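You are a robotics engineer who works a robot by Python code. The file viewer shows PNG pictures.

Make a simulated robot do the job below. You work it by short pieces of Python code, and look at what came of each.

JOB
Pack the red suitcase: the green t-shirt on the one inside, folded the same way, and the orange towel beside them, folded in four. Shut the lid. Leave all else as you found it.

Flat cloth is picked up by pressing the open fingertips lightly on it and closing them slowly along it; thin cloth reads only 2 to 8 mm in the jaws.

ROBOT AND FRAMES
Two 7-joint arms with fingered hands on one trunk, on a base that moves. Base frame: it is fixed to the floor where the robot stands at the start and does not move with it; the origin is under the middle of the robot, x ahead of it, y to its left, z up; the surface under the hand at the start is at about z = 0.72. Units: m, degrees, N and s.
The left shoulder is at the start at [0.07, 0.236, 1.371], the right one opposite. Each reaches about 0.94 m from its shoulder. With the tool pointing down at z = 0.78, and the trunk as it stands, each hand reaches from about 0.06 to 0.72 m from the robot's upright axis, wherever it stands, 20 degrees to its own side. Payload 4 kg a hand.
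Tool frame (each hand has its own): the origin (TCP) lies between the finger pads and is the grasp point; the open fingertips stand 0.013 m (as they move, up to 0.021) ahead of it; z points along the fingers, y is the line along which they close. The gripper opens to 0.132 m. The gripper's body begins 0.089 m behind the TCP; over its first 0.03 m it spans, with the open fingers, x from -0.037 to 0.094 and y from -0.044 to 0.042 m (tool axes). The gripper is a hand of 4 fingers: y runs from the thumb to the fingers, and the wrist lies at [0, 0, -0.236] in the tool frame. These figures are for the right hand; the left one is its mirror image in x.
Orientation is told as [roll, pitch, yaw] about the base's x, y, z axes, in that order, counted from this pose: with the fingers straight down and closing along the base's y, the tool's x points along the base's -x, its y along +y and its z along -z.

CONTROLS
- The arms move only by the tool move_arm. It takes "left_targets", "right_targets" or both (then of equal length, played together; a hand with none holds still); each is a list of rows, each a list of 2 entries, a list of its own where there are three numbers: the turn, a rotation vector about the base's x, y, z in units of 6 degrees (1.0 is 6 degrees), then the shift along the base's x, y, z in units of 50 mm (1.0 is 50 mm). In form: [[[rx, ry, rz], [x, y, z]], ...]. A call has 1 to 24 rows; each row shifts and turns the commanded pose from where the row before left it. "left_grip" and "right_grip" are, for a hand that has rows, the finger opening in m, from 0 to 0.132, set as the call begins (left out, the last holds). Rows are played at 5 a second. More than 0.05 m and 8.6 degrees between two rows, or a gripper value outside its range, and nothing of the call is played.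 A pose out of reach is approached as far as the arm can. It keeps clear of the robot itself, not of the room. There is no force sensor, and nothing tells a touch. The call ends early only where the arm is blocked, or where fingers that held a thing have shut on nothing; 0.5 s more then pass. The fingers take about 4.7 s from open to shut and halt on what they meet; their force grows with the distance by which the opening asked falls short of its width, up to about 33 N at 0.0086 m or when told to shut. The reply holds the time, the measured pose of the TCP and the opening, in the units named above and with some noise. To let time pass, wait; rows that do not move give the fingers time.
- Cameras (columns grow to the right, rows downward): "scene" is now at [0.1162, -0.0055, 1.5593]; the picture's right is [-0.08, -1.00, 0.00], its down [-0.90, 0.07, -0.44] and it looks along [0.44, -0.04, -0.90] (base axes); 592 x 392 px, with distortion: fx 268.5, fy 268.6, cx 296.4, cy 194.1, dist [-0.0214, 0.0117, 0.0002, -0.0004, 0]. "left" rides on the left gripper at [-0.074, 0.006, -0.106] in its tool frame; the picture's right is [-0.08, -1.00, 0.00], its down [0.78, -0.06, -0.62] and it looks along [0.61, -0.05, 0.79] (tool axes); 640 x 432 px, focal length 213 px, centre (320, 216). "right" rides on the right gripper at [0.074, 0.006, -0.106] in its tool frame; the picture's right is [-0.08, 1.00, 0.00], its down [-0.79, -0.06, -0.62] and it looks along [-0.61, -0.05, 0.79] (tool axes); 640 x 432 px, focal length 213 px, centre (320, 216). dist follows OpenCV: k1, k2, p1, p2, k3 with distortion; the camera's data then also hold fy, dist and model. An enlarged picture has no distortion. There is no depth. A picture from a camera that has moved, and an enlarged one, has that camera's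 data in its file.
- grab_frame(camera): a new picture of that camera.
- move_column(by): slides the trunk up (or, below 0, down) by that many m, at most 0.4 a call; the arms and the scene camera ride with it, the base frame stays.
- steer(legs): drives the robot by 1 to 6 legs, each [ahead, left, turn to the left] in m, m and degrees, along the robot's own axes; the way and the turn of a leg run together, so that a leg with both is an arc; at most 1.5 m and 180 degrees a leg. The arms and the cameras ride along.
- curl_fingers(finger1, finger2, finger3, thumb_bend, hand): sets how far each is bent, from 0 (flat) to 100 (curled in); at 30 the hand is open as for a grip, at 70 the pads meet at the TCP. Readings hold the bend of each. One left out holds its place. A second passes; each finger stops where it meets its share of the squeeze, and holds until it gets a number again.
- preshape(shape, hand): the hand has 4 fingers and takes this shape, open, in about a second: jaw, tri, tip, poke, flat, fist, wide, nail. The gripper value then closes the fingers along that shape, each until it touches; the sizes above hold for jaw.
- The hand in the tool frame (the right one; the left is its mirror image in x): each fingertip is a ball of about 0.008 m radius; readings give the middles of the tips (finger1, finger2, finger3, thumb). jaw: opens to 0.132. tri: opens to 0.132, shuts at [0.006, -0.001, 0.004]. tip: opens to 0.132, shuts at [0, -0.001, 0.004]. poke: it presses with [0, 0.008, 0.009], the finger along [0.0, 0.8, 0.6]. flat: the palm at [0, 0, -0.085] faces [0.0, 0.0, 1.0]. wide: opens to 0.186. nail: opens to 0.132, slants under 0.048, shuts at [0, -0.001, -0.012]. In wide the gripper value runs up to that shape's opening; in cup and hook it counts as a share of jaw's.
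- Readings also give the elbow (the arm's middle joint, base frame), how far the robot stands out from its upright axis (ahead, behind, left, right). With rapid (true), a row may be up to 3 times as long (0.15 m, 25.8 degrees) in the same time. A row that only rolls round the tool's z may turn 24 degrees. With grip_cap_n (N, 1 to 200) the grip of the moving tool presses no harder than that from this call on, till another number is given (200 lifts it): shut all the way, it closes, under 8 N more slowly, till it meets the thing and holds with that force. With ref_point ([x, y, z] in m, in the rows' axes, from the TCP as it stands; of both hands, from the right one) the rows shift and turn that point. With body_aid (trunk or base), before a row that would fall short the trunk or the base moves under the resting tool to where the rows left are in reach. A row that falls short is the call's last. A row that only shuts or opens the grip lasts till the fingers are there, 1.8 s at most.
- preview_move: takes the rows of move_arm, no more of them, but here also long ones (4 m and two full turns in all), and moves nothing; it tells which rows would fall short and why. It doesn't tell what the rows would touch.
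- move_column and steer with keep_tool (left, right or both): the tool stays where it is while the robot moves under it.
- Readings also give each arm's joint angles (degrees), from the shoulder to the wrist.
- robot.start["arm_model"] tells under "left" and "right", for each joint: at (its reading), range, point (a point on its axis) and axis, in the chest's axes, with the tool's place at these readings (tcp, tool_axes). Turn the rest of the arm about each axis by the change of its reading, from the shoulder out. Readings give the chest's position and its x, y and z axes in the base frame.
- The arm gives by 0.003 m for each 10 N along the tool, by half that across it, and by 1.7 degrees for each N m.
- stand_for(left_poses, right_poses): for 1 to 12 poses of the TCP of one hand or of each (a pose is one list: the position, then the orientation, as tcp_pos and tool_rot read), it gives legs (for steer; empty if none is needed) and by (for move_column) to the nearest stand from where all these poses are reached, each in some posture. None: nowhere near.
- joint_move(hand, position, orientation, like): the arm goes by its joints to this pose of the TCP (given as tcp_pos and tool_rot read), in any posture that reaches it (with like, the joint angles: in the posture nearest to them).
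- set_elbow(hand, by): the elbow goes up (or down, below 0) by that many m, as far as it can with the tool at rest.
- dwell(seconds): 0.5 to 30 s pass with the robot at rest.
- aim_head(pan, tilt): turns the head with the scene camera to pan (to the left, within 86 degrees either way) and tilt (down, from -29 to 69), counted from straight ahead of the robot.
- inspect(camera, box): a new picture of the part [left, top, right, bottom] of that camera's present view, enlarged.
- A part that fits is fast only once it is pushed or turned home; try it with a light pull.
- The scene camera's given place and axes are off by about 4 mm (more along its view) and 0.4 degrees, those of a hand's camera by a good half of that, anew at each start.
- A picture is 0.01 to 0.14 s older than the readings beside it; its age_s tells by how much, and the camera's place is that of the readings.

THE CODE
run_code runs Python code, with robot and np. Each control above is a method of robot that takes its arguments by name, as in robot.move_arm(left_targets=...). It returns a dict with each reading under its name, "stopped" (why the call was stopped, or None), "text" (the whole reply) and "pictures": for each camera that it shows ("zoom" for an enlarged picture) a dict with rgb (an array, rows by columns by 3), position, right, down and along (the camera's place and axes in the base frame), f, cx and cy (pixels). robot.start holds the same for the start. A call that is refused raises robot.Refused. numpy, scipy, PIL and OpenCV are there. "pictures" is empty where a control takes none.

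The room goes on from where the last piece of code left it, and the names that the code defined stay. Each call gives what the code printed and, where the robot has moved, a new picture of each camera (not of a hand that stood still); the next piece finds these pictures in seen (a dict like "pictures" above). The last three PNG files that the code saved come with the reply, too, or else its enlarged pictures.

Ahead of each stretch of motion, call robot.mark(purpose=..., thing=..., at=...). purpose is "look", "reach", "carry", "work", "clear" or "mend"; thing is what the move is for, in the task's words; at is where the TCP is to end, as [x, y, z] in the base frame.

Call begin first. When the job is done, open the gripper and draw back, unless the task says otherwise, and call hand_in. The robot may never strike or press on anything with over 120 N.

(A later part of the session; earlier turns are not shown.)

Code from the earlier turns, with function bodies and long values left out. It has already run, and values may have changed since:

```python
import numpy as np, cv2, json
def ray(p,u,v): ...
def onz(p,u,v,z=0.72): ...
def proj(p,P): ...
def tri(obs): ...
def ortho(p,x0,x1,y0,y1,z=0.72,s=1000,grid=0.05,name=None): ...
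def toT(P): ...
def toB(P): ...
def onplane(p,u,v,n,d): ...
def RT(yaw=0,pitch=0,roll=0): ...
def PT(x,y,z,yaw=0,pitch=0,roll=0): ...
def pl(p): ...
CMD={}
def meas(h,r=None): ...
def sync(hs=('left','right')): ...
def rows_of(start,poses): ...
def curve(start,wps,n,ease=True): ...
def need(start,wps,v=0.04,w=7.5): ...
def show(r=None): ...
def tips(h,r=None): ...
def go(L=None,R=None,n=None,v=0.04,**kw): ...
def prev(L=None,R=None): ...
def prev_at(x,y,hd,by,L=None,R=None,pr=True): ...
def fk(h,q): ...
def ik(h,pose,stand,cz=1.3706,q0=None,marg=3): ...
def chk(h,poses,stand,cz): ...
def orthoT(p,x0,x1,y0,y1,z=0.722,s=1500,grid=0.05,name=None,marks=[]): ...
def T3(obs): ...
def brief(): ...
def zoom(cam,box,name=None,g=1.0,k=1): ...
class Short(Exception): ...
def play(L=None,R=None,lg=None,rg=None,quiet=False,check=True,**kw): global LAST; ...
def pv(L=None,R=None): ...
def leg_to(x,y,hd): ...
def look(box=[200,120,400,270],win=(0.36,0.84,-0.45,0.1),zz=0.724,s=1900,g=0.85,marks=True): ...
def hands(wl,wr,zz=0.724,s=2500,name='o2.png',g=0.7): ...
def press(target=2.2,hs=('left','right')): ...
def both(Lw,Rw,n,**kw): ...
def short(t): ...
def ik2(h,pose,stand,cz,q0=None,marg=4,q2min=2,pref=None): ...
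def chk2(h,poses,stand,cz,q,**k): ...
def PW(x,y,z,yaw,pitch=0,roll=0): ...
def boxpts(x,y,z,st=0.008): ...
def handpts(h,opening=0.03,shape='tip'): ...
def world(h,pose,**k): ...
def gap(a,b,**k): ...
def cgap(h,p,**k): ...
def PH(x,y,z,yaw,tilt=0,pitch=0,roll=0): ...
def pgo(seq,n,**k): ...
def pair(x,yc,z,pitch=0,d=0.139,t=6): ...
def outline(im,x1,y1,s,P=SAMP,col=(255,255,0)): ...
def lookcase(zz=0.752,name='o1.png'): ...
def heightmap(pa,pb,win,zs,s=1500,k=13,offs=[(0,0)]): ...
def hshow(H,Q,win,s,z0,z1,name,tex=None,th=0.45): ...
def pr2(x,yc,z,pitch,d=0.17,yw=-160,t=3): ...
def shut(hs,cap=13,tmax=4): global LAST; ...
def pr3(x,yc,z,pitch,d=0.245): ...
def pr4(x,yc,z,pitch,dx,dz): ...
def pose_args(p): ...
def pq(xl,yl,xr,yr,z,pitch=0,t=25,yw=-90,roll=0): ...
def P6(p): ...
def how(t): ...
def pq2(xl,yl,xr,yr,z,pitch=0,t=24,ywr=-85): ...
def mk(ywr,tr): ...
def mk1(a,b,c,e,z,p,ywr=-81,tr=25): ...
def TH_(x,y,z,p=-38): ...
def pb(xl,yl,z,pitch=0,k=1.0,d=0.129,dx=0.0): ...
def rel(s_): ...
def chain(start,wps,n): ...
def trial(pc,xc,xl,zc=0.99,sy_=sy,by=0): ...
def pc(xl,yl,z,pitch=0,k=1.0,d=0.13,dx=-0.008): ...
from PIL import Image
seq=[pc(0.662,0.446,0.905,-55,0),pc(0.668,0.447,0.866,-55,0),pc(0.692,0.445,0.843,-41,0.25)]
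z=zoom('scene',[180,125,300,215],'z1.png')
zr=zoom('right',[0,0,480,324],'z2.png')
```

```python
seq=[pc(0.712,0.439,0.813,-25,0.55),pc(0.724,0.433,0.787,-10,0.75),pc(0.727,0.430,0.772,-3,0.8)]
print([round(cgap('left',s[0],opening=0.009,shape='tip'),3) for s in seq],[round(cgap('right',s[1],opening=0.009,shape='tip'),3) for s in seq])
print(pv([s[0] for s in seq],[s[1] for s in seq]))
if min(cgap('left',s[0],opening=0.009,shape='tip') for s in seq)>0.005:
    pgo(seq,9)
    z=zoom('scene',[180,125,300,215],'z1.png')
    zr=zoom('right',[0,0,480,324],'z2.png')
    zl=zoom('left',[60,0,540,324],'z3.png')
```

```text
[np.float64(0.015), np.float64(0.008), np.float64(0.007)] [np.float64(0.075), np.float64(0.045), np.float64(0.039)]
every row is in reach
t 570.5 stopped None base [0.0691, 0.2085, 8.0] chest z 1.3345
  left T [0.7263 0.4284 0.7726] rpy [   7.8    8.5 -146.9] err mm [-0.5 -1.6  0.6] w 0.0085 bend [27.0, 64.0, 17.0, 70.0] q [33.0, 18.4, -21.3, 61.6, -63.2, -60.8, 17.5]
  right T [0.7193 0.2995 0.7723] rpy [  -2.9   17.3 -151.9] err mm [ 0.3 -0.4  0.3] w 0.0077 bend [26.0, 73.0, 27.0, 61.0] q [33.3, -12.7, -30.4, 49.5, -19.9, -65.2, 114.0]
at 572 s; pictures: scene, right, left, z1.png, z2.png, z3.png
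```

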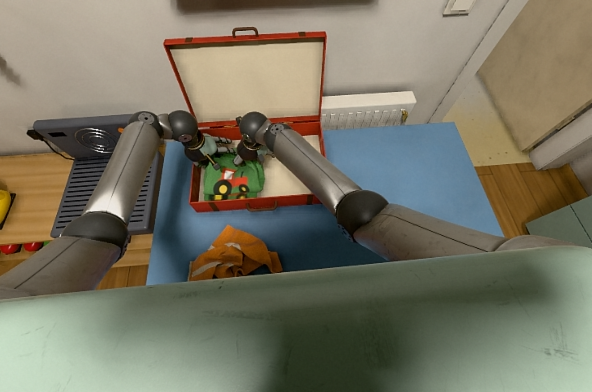

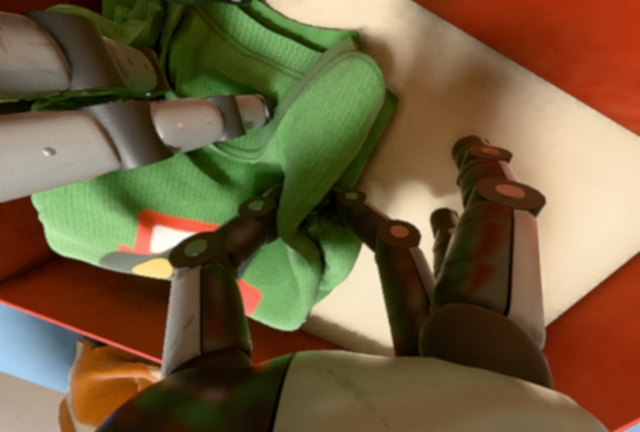

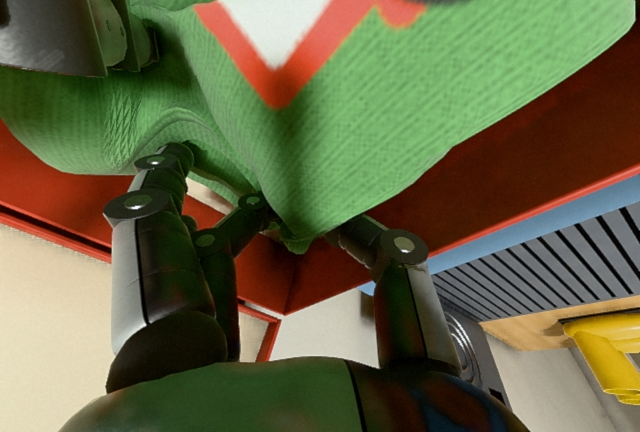

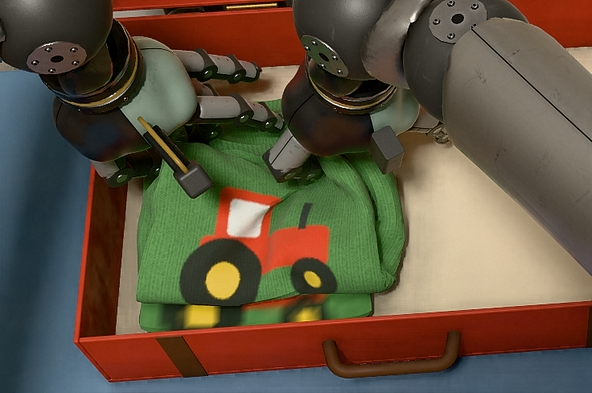

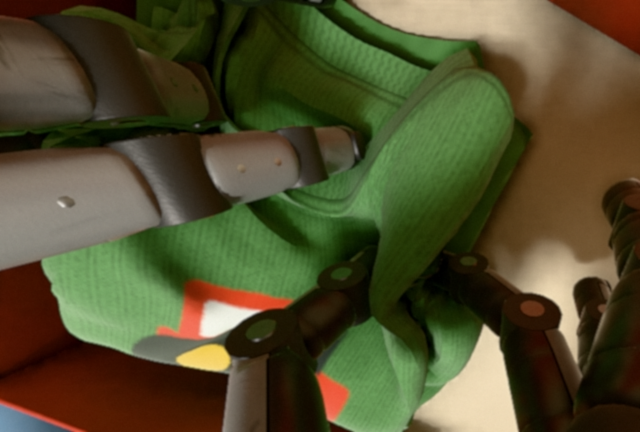

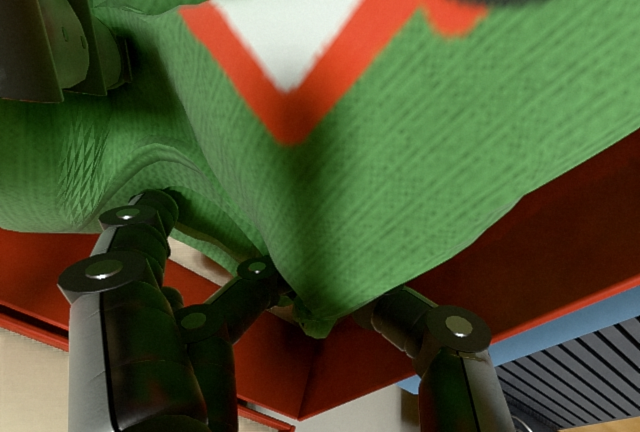

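```python
l0,r0=pc(0.727,0.427,0.774,-3,0.8)
print(cgap('left',l0,opening=0.028,shape='tip'), gap(l0,CMD['right'],opening=0.035,shape='tip'))
up=[pc(0.727,0.427,0.80,-3,0.8),pc(0.715,0.427,0.86,-12,0.6)]
print([round(cgap('left',s[0],opening=0.03,shape='tip'),3) for s in up])
robot.mark(purpose='clear',thing='green t-shirt',at=[float(v) for v in toB([0.715,0.427,0.86])])
rr=CMD['right']
play(curve(CMD['left'],[l0],2)+[l0]*3,[rr]*5,lg=0.028,rg=0.04,quiet=True); brief()
z=zoom('scene',[180,125,300,215],'z1.png')
zr=zoom('right',[0,0,480,324],'z2.png')
zl=zoom('left',[60,0,540,324],'z3.png')
```

```text
0.004048407143989521 0.0286511772108648
[np.float64(0.011), np.float64(0.058)]
574.6  | l cmd z 0.7740 dz -0.3 tipz [-11.8   4.7 -11.6   3.9] tipy [101.4  22.6 103.4 -24.8] w 0.0277 | r cmd z 0.7720 dz 0.1 tipz [-12.    5.3 -11.6   3. ] tipy [102.   28.2 102.2 -30.7] w 0.0421
at 575 s; pictures: scene, right, left, z1.png, z2.png, z3.png
```

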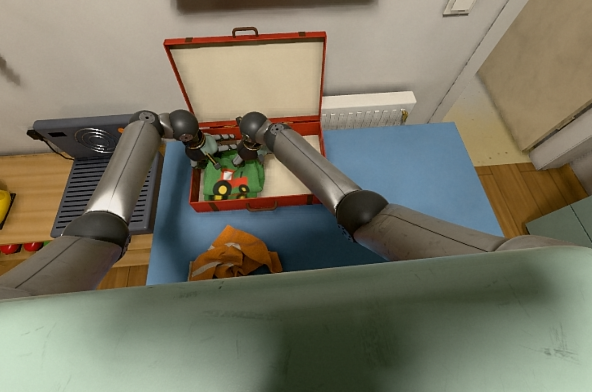

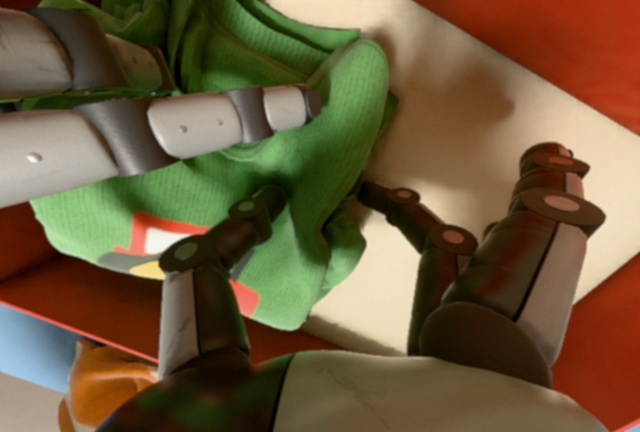

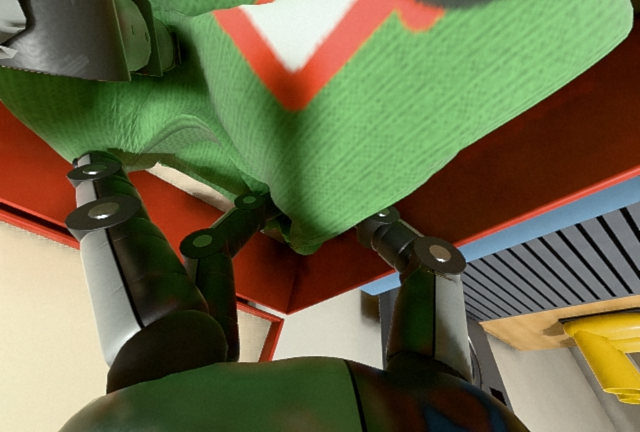

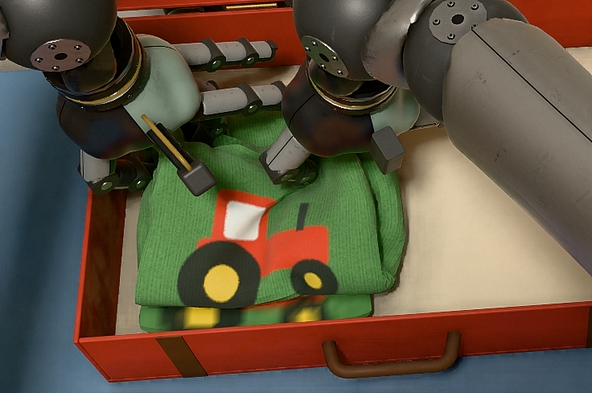

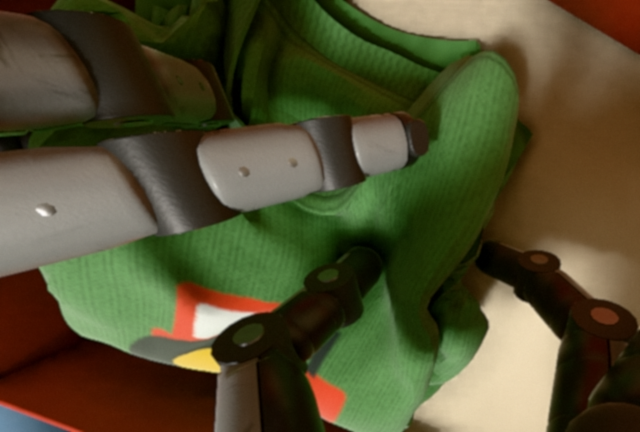

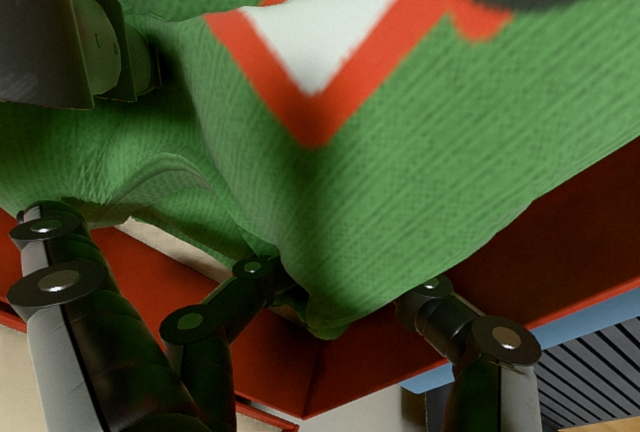

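```python
Lw=[PH(0.727,0.430,0.80,-147,6,-3,6),PH(0.72,0.45,0.84,-147,6,-6,4),PH(0.69,0.50,0.90,-140,4,-12,0)]
Rw=[PH(0.719,0.298,0.80,-152,15,-3,-4),PH(0.712,0.28,0.84,-150,12,-6,-2),PH(0.68,0.20,0.90,-140,8,-12,0)]
print([round(cgap('left',s,opening=0.03,shape='tip'),3) for s in Lw])
robot.mark(purpose='clear',thing='green t-shirt',at=[float(v) for v in toB([0.69,0.50,0.90])])
both(Lw,Rw,9)
zc=lookcase(0.765)
for h in ('left','right'):
    p=robot.grab_frame(camera=h)['pictures'][h]
    Image.fromarray((255*(p['rgb']/255)**0.8).astype(np.uint8)).resize((1280,864)).save(h+'.png')
```

```text
[np.float64(0.009), np.float64(0.032), np.float64(0.089)]
t 578.0 stopped None base [0.0691, 0.2085, 8.0] chest z 1.3336
  left T [0.6888 0.4991 0.9013] rpy [   7.8   12.9 -139.1] err mm [-1.1 -1.   1.3] w 0.0279 bend [0.0, 61.0, 0.0, 61.0] q [51.1, 44.7, -52.8, 89.4, -84.3, -37.1, 70.6]
  right T [0.6797 0.1999 0.9009] rpy [   8.2   17.1 -138.3] err mm [-0.2 -0.1  0.9] w 0.0407 bend [2.0, 58.0, 2.0, 58.0] q [19.5, -8.3, -18.7, 91.7, -36.1, -94.6, 105.3]
at 578 s; pictures: scene, right, left, o1.png, left.png, right.png
```

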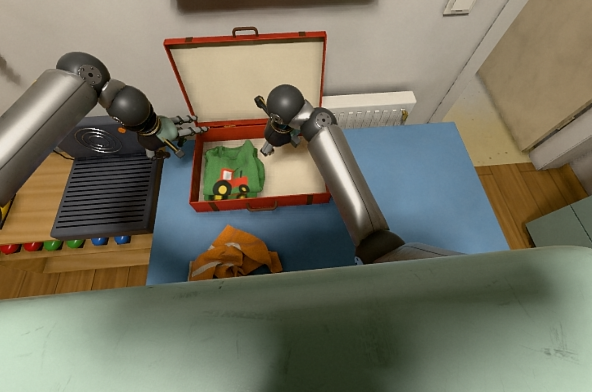

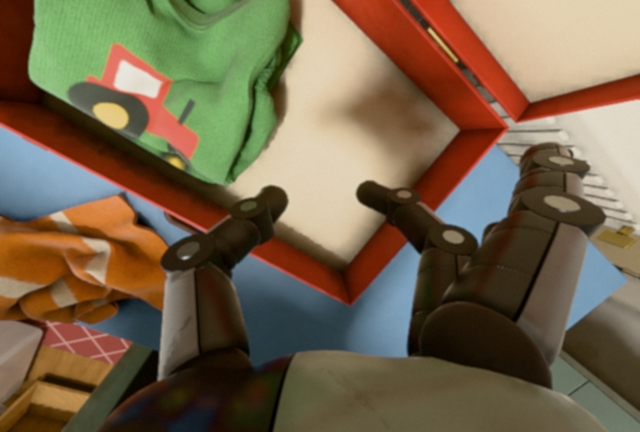

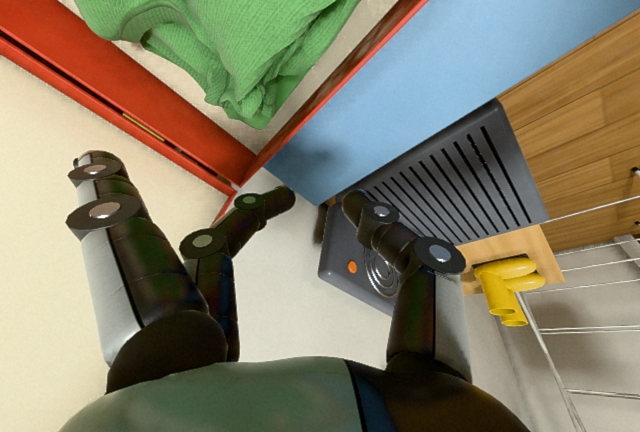

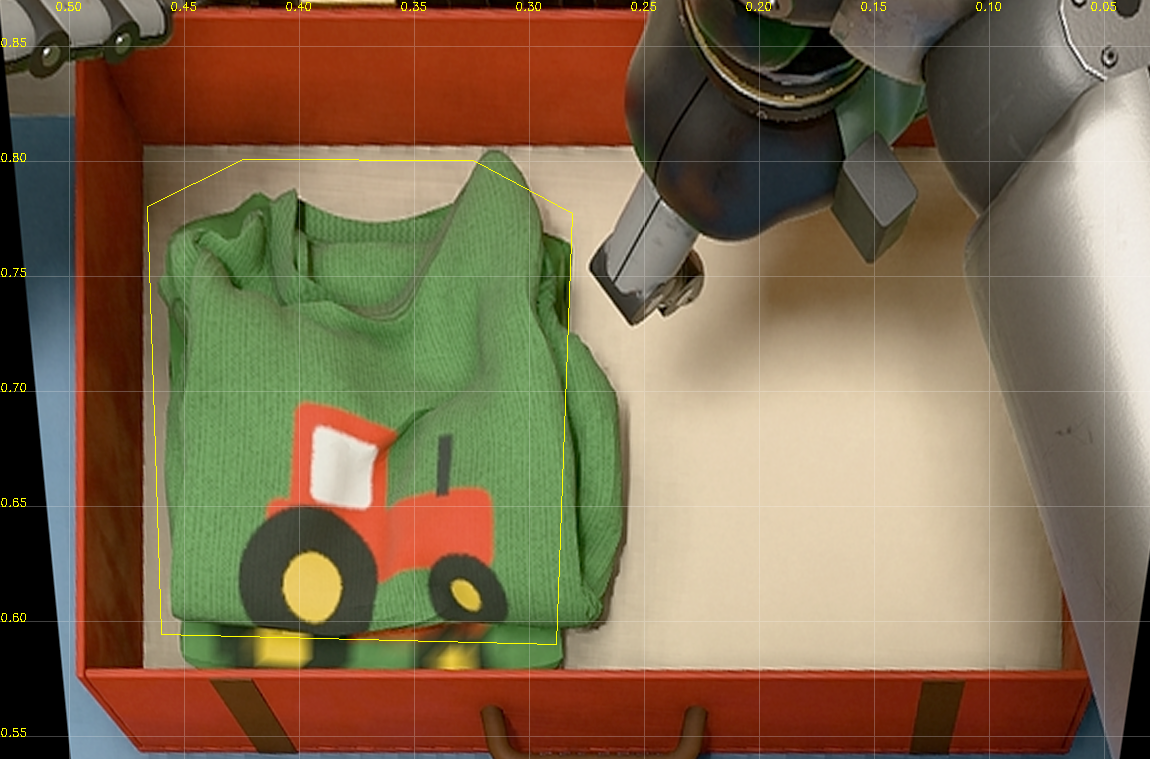

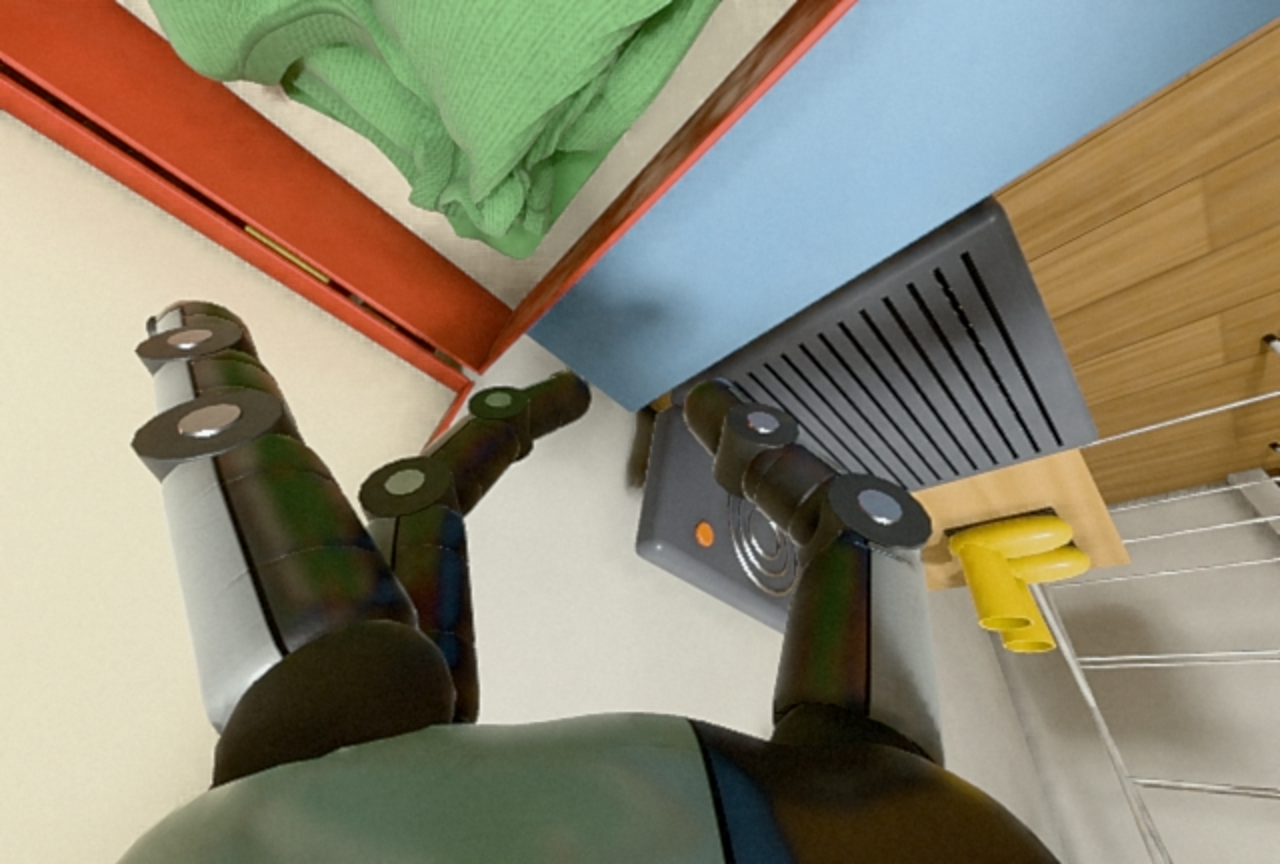

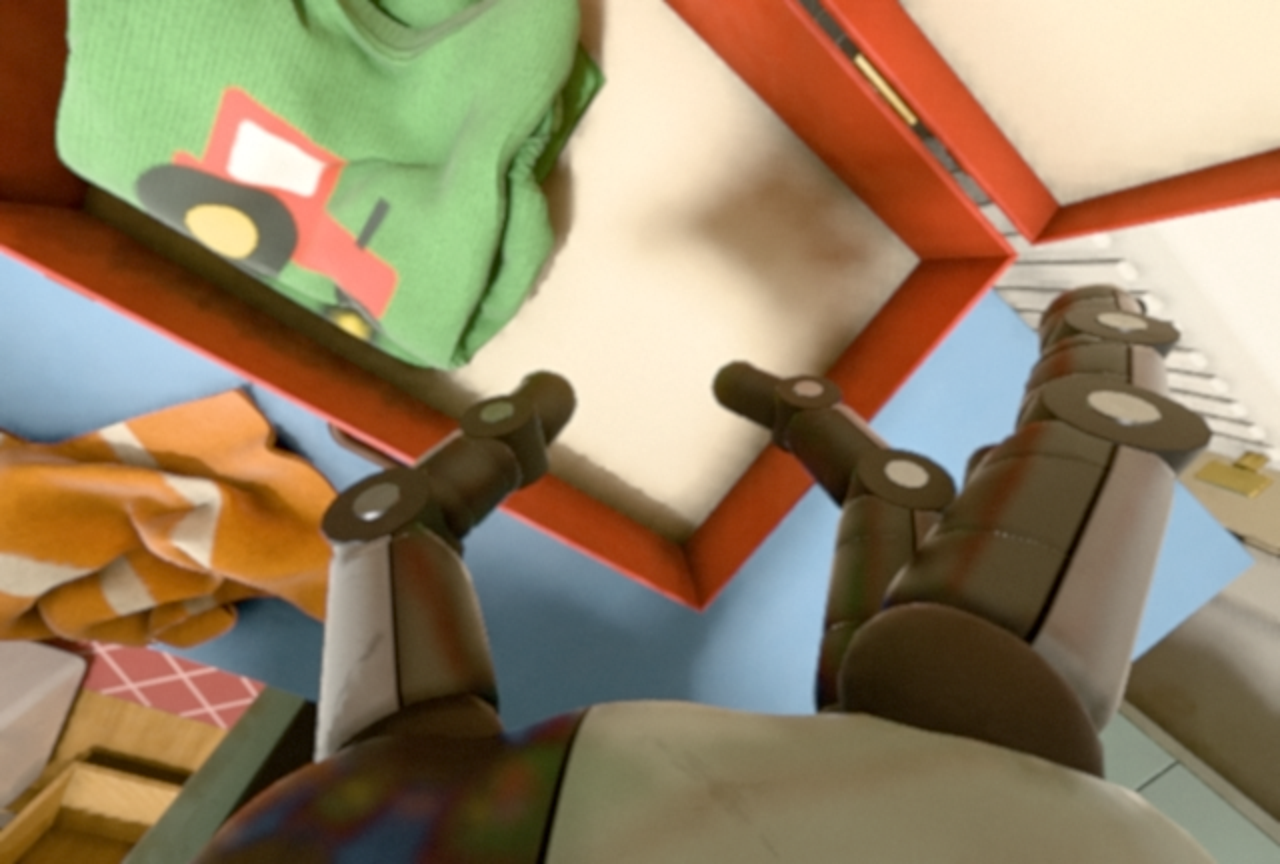

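```python
z=zoom('scene',[190,133,280,203],'z1.png')
Image.fromarray(z['rgb']).resize((z['rgb'].shape[1]*2,z['rgb'].shape[0]*2),Image.LANCZOS).save('z1.png')
zl=zoom('left',[60,0,380,160],'z2.png'); zr=zoom('right',[0,0,320,216],'z3.png')
```

```text
at 578 s; pictures: z1.png, z2.png, z3.png
```

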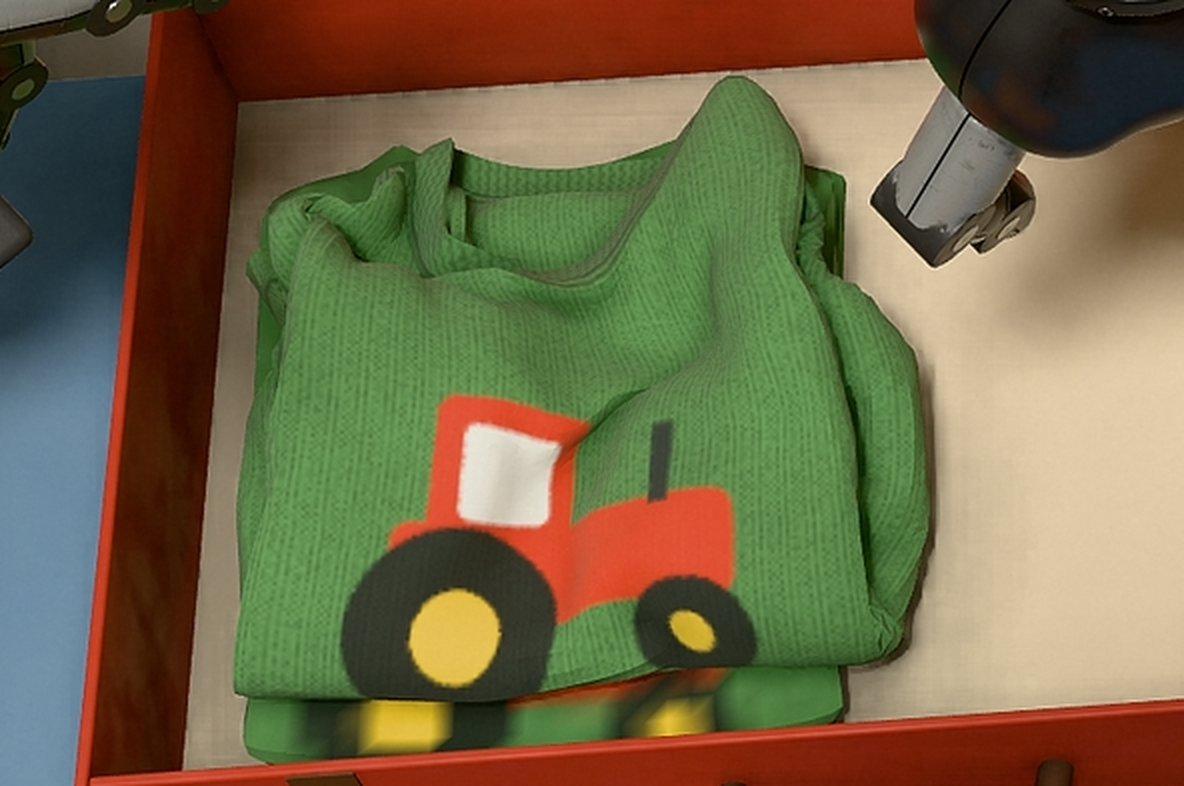

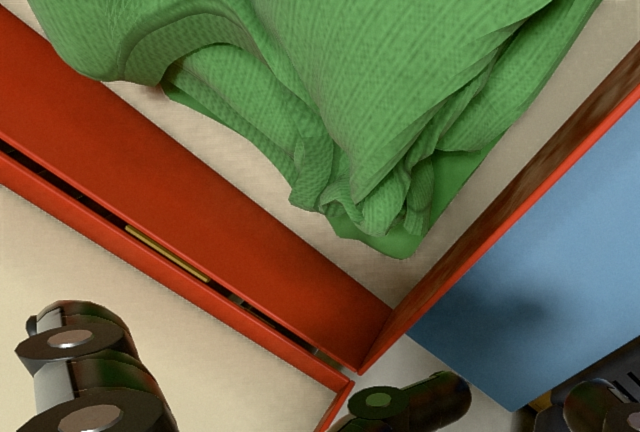

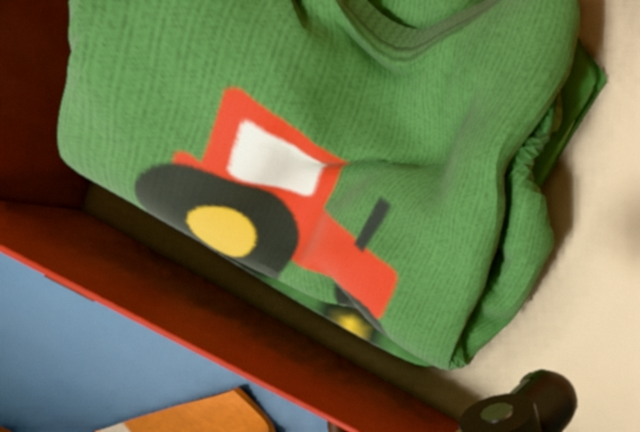

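```python
print('R shoulder tip',T3([(z,735/2,76/2),(zl,110,78)]))
print('L neck',T3([(z,450/2,138/2),(zl,293,205)]))
print('L shoulder',T3([(z,300/2,200/2),(zl,375,233)]))
print('cab corner',T3([(z,442/2,397/2),(zr,228,87)]))
print('wheel hub',T3([(z,455/2,637/2),(zr,222,230)]))
print('bonnet',T3([(z,728/2,490/2),(zr,398,275)]))
print('pipe',T3([(z,662/2,422/2),(zr,386,201)]))
print('collar mid',T3([(z,570/2,285/2),(zr,405,48)]))
print('fold R',T3([(z,880/2,655/2),(zr,455,365)]))
print('bulge R',T3([(z,915/2,350/2),(zr,553,235)]))
win=(0.58,0.81,0.25,0.48)
H,Q,res=heightmap(z,zr,win,np.arange(0.725,0.83,0.002),s=1500)
hshow(H,Q,win,1500,0.73,0.82,'h1.png')
H2,Q2,res=heightmap(z,zl,win,np.arange(0.725,0.83,0.002),s=1500)
hshow(H2,Q2,win,1500,0.73,0.82,'h2.png')
```

```text
R shoulder tip (array([0.8001, 0.3137, 0.7698]), array([0.0002, 0.0002]))
L neck (array([0.7813, 0.3992, 0.7775]), array([0.0025, 0.0025]))
L shoulder (array([0.7501, 0.4373, 0.7937]), array([0.0023, 0.0023]))
cab corner (array([0.6797, 0.3946, 0.7886]), array([0.0004, 0.0004]))
wheel hub (array([0.6158, 0.3948, 0.7632]), array([0.0004, 0.0004]))
bonnet (array([0.6481, 0.3136, 0.7781]), array([0.0013, 0.0013]))
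pipe (array([0.6755, 0.334 , 0.7727]), array([0.0008, 0.0008]))
collar mid (array([0.7416, 0.3662, 0.7471]), array([0.002, 0.002]))
fold R (array([0.6101, 0.2749, 0.7431]), array([0.0019, 0.0019]))
bulge R (array([0.7101, 0.2623, 0.7482]), array([0.0009, 0.0009]))
at 578 s; pictures: h1.png, h2.png
```

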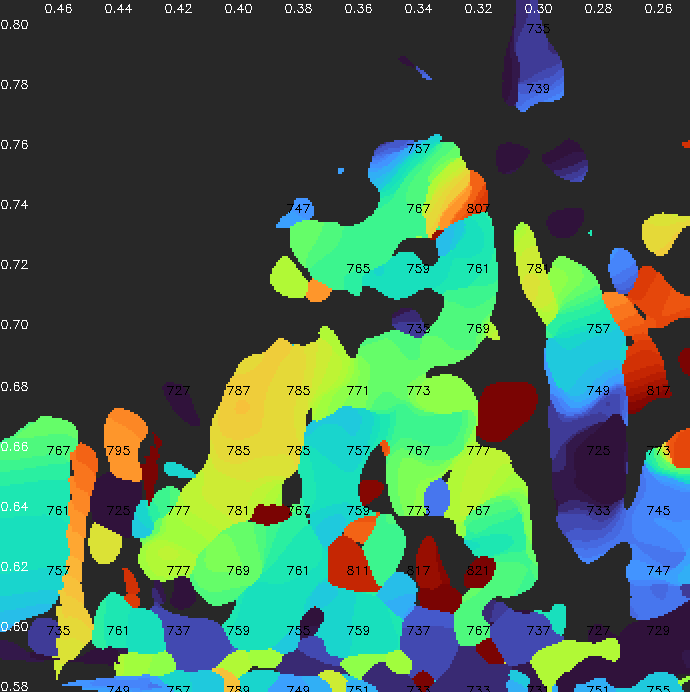

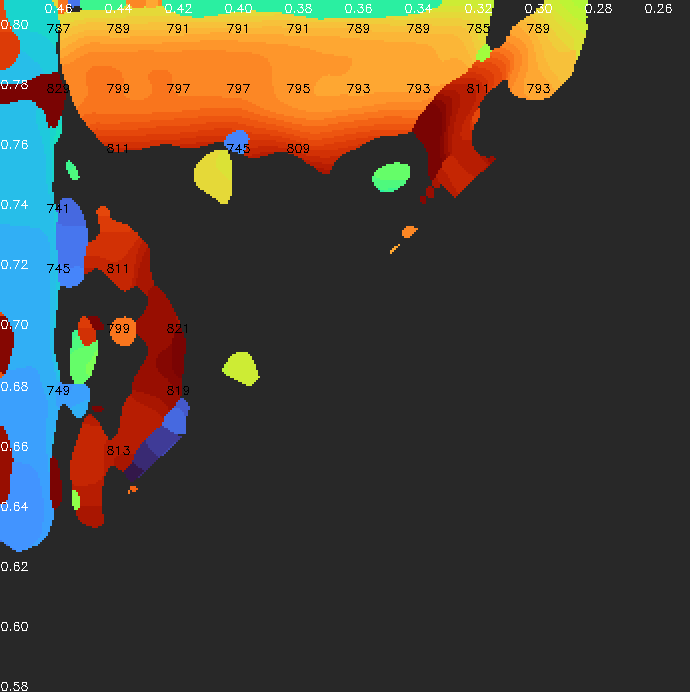

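```python
zl=zoom('left',[170,20,330,140],'z2.png')
z=zoom('scene',[200,140,240,167],'z1.png')
for n_ in ('z1.png','z2.png'):
    im=Image.open(n_); im.resize((im.width*2,im.height*2),Image.LANCZOS).save(n_)
print(toT(zl['position']))
```

```text
[0.6118 0.4422 0.9878]
at 578 s; pictures: z1.png, z2.png
```

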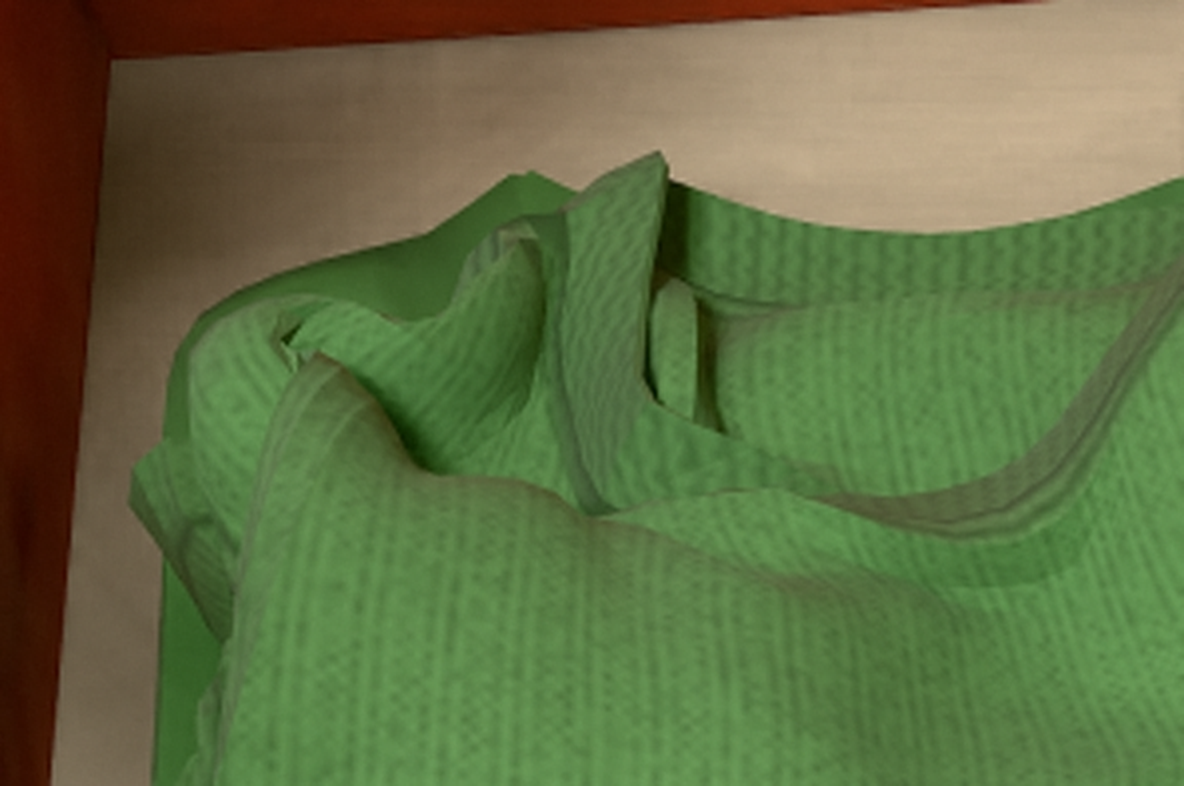

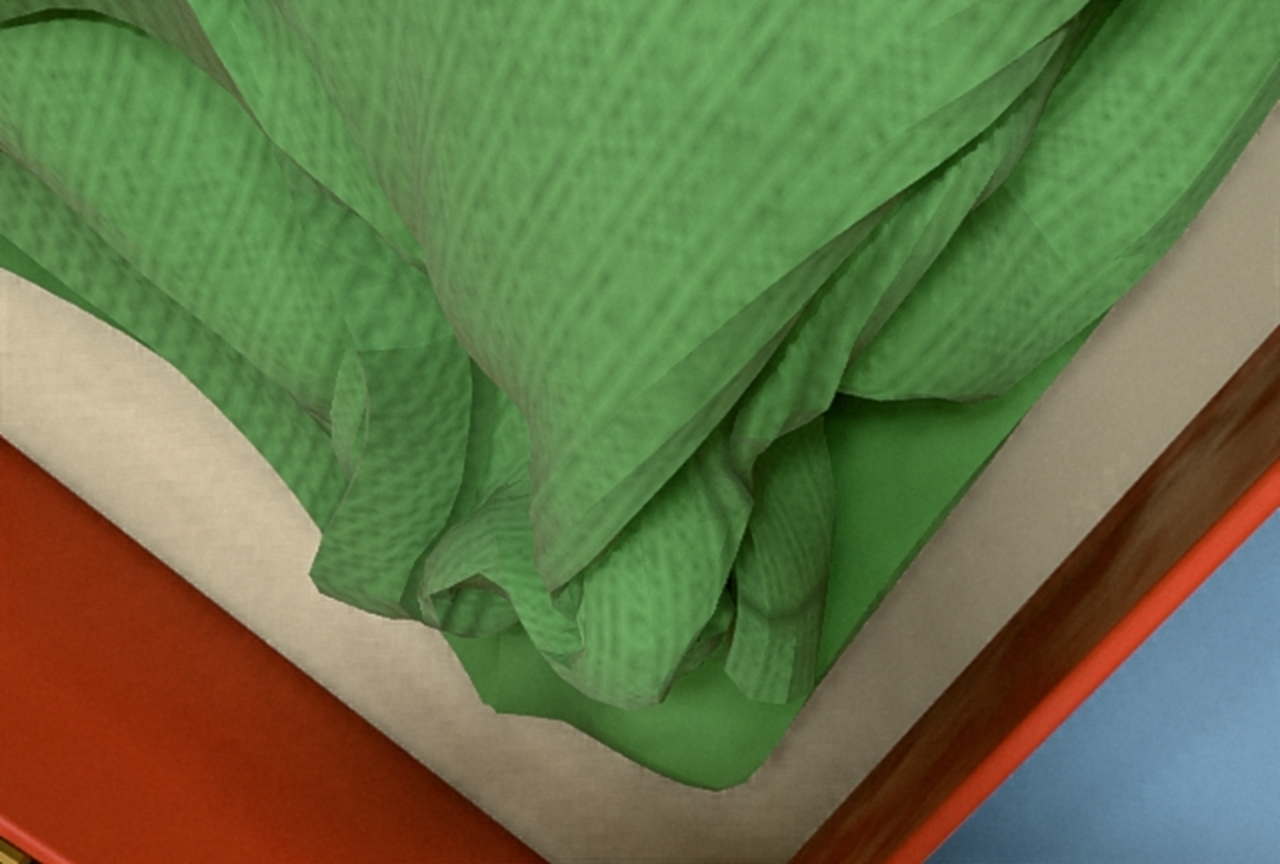

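```python
for (x,y,z_,o,p) in ((0.705,0.418,0.83,0.05,-10),(0.712,0.42,0.80,0.05,-10),(0.722,0.425,0.774,0.065,-8),(0.73,0.427,0.773,0.08,-8),(0.72,0.427,0.83,0.08,-10)):
    P=PH(x,y,z_,-90,0,p,0)
    print(x,y,z_,o,round(cgap('left',P,opening=o,shape='jaw'),4))
Lw=[PH(0.69,0.44,0.87,-105,0,-12,0),PH(0.705,0.418,0.83,-90,0,-10,0),PH(0.722,0.425,0.774,-90,0,-8,0),PH(0.73,0.427,0.773,-90,0,-8,0)]
print(pv(Lw,None))
print(gap(Lw[-1],CMD['right'],opening=0.08,shape='jaw'))
```

```text
0.705 0.418 0.83 0.05 0.0477
0.712 0.42 0.8 0.05 0.029
0.722 0.425 0.774 0.065 0.0202
0.73 0.427 0.773 0.08 0.0182
0.72 0.427 0.83 0.08 0.044
every row is in reach
0.09554006858696708
at 578 s; pictures: scene
```

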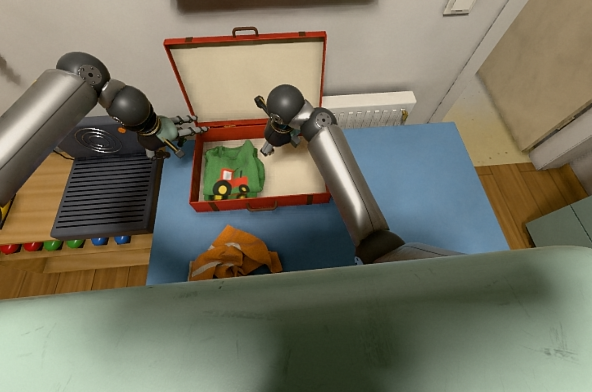

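```python
zt=zoom('scene',[180,210,295,286],'z1.png')
im=Image.open('z1.png'); im.resize((im.width*2,im.height*2),Image.LANCZOS).save('z1.png')
zr=zoom('right',[0,180,240,342],'z2.png')
im=orthoT(zt,0.26,0.56,0.17,0.55,z=0.73,s=3000); Image.fromarray((255*(im/255)**0.75).astype(np.uint8)).save('o1.png')
```

```text
at 578 s; pictures: z1.png, z2.png, o1.png
```

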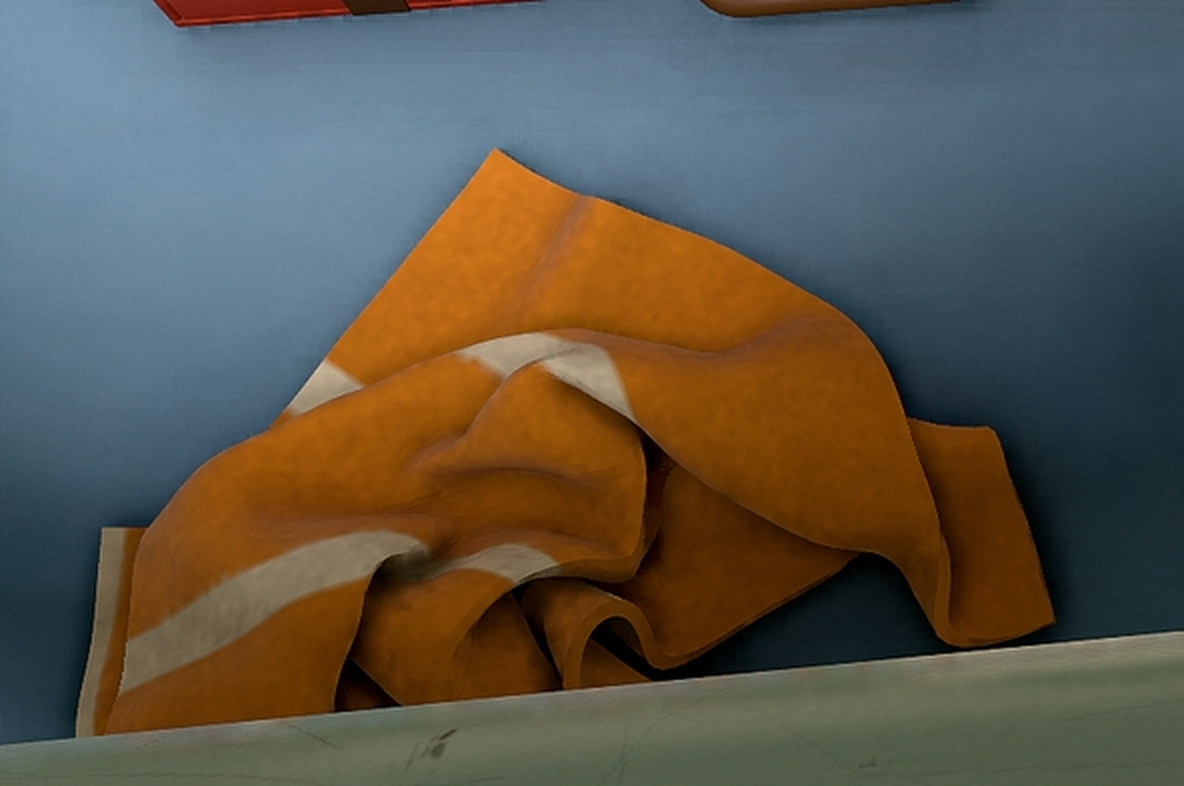

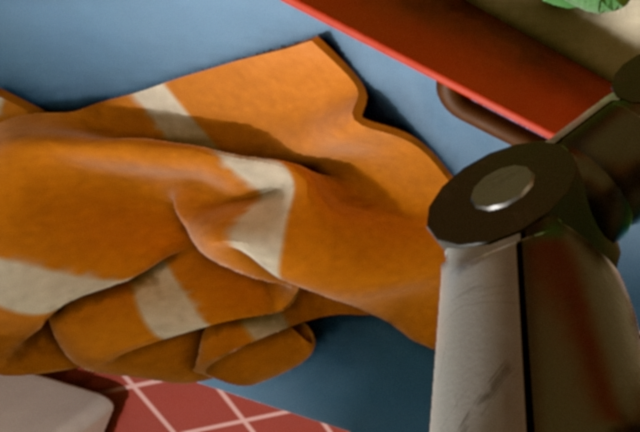

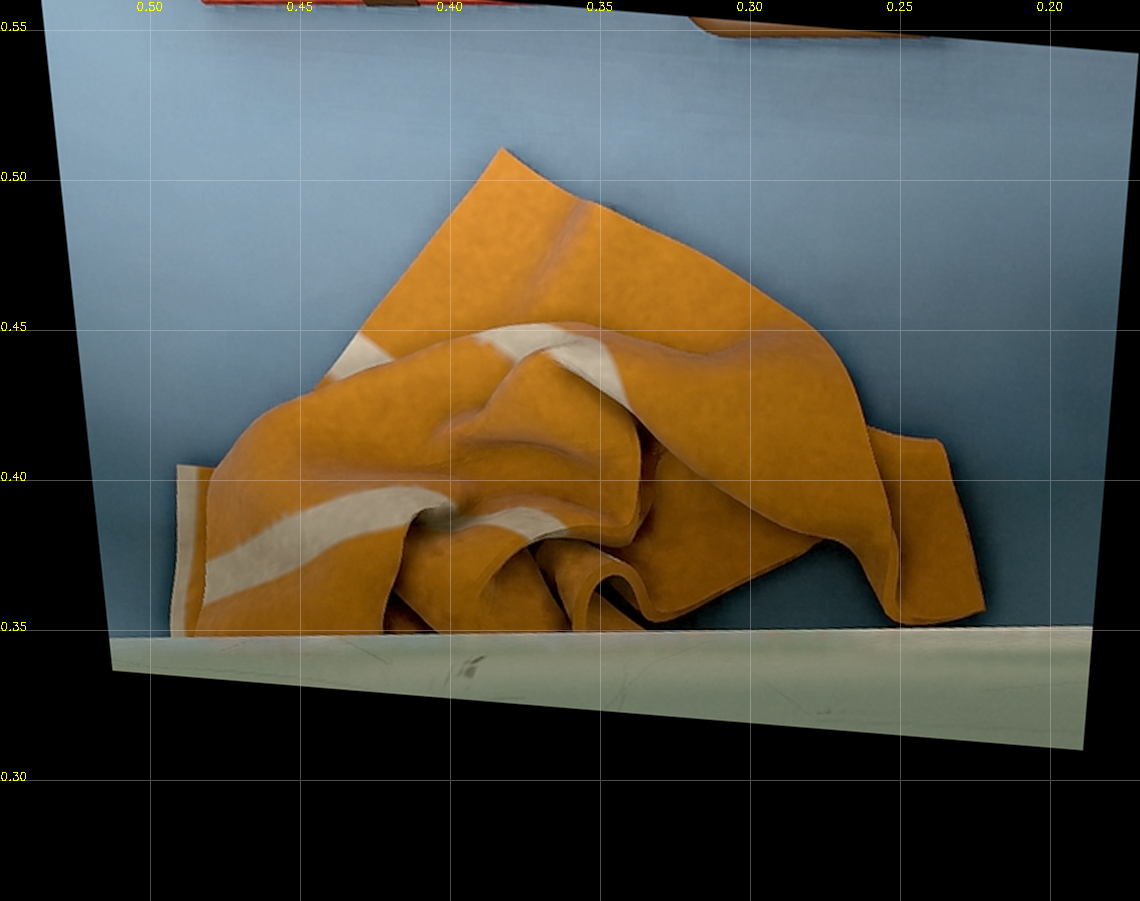

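```python
Lw=[PH(0.69,0.45,0.875,-112,0,-12,0),PH(0.703,0.42,0.835,-92,0,-10,0),PH(0.712,0.42,0.80,-90,0,-9,0)]
Rw=[PH(0.61,0.19,0.91,-115,5,-8,0),PH(0.51,0.19,0.91,-80,0,-3,0),PH(0.42,0.20,0.90,-50,0,0,0)]
print(pv(Lw,Rw))
robot.mark(purpose='work',thing='green t-shirt',at=[float(v) for v in toB([0.73,0.427,0.773])])
LAST=robot.preshape(shape='jaw',hand='left')
both(Lw,Rw,15,lg=0.05,rg=0.045)
z=zoom('scene',[190,133,280,203],'z1.png')
zl=zoom('left',[120,60,520,330],'z2.png')
```

```text
right hand would fall short: row 2, 3 (row 2: joint 6 at its end (1 is at the shoulder); short by 0.02 m and 7.0 degrees; another posture of the arm r
Traceback (most recent call last):
  File "code232", line 6, in <module>
    both(Lw,Rw,15,lg=0.05,rg=0.045)
    ~~~~^^^^^^^^^^^^^^^^^^^^^^^^^^^
  File "code45", line 8, in both
    return play(cv(CMD['left'],Lw) if Lw else None,cv(CMD['right'],Rw) if Rw else None,**kw)
  File "code22", line 13, in play
    if 'every row is in reach' not in t: raise Short(' | '.join(l for l in t.split('\n') if 'fingertips' not in l))
                                         ^^^^^^^^^^^^^^^^^^^^^^^^^^^^^^^^^^^^^^^^^^^^^^^^^^^^^^^^^^^^^^^^^^^^^^^^^^
Short: right hand would fall short: row 9, 10, 11, 12, 13, 14, 15 (row 9: joint 6 at its end (1 is at the shoulder); short by 0.009 m and 3.0 degrees; another posture of the arm reaches the last pose; with body_aid the robot looks for a place from which the rows are in reach)
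at 579 s; pictures: scene, left
```

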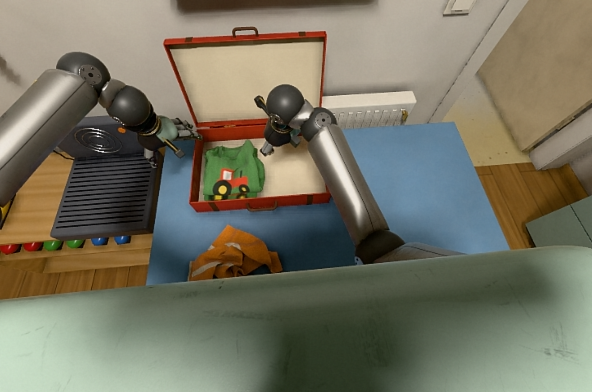

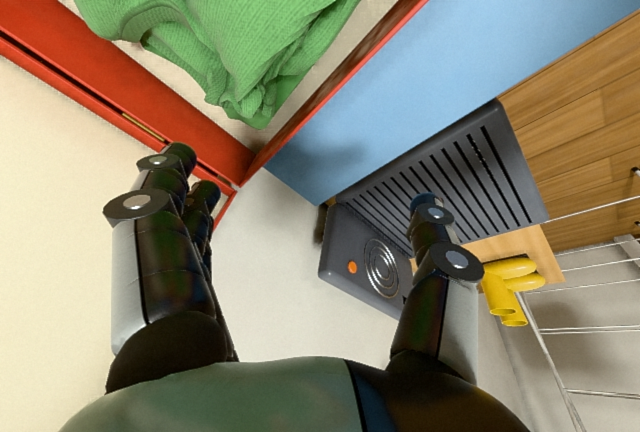

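```python
for tl in (10,20,28):
  for pt in (0,-10):
    Rw=[PH(0.60,0.17,0.90,-120,tl,-12,0),PH(0.50,0.17,0.88,-95,tl+8,pt-5,0),PH(0.40,0.20,0.83,-78,tl+5,pt,0),PH(0.38,0.237,0.737,-76,tl,0,1.5)]
    print(tl,pt,how(pv(None,Rw)))
for yw in (-30,150,-210+360,-120,60):
    Lw=[PH(0.66,0.43,0.88,-90+(yw+90)*0.3 if yw<100 else -130,0,-10,0),PH(0.53,0.41,0.86,yw if yw<100 else -180,0,0,0),PH(0.49,0.372,0.737,yw,0,0,1.5)]
    print('L',yw,how(pv(Lw,None)),round(cgap('left',Lw[-1],opening=0.04,shape='tip'),3))
```

```text
10 0 OK
10 -10 OK
20 0 ('4', 'the arm would meet the', '0.067')
20 -10 ('2, 4', 'the arm would meet the', '0.094')
28 0 ('1, 2, 3,', 'the arm would meet the', '0.043')
28 -10 ('1, 2, 3,', 'the arm would meet the', '0.043')
L -30 ('2, 3', 'joint 5, 7 at its end ', '0.086') 0.001
L 150 OK 0.03
L 150 OK 0.03
L -120 OK 0.001
L 60 ('1, 2, 3', 'joint 5, 7 at its end ', '0.003') 0.012
at 579 s; pictures: scene
```

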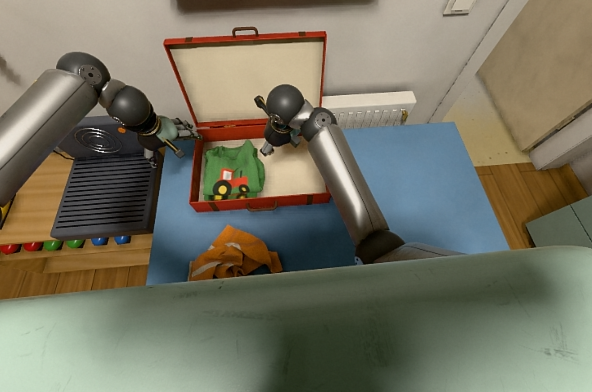

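```python
Lw=[PH(0.69,0.45,0.875,-112,0,-12,0),PH(0.703,0.42,0.835,-92,0,-10,0),PH(0.712,0.42,0.805,-90,0,-9,0)]
Rw=[PH(0.60,0.18,0.90,-120,10,-12,0),PH(0.49,0.18,0.88,-95,17,-5,0),PH(0.40,0.205,0.84,-78,14,0,0)]
robot.mark(purpose='work',thing='green t-shirt',at=[float(v) for v in toB([0.73,0.427,0.773])])
both(Lw,Rw,15,lg=0.05,rg=0.045)
z=zoom('scene',[190,133,280,203],'z1.png')
zl=zoom('left',[120,60,520,330],'z2.png')
```

```text
t 584.3 stopped None base [0.0691, 0.2085, 8.0] chest z 1.3345
  left T [0.7122 0.4196 0.8053] rpy [  9.    0.2 -90.2] err mm [ 0.3 -0.3  0.3] w 0.0506 bend [55.0, 55.0, 55.0, 54.0] q [60.0, 31.0, -76.9, 67.7, -68.1, -26.8, 117.4]
  right T [0.4005 0.204  0.84  ] rpy [  0.1  14.1 -77.9] err mm [ 0.7 -0.9  0. ] w 0.0443 bend [2.0, 57.0, 2.0, 57.0] q [-17.8, -4.2, -29.9, 120.8, 5.2, -103.2, 10.3]
at 584 s; pictures: scene, right, left, z1.png, z2.png
```

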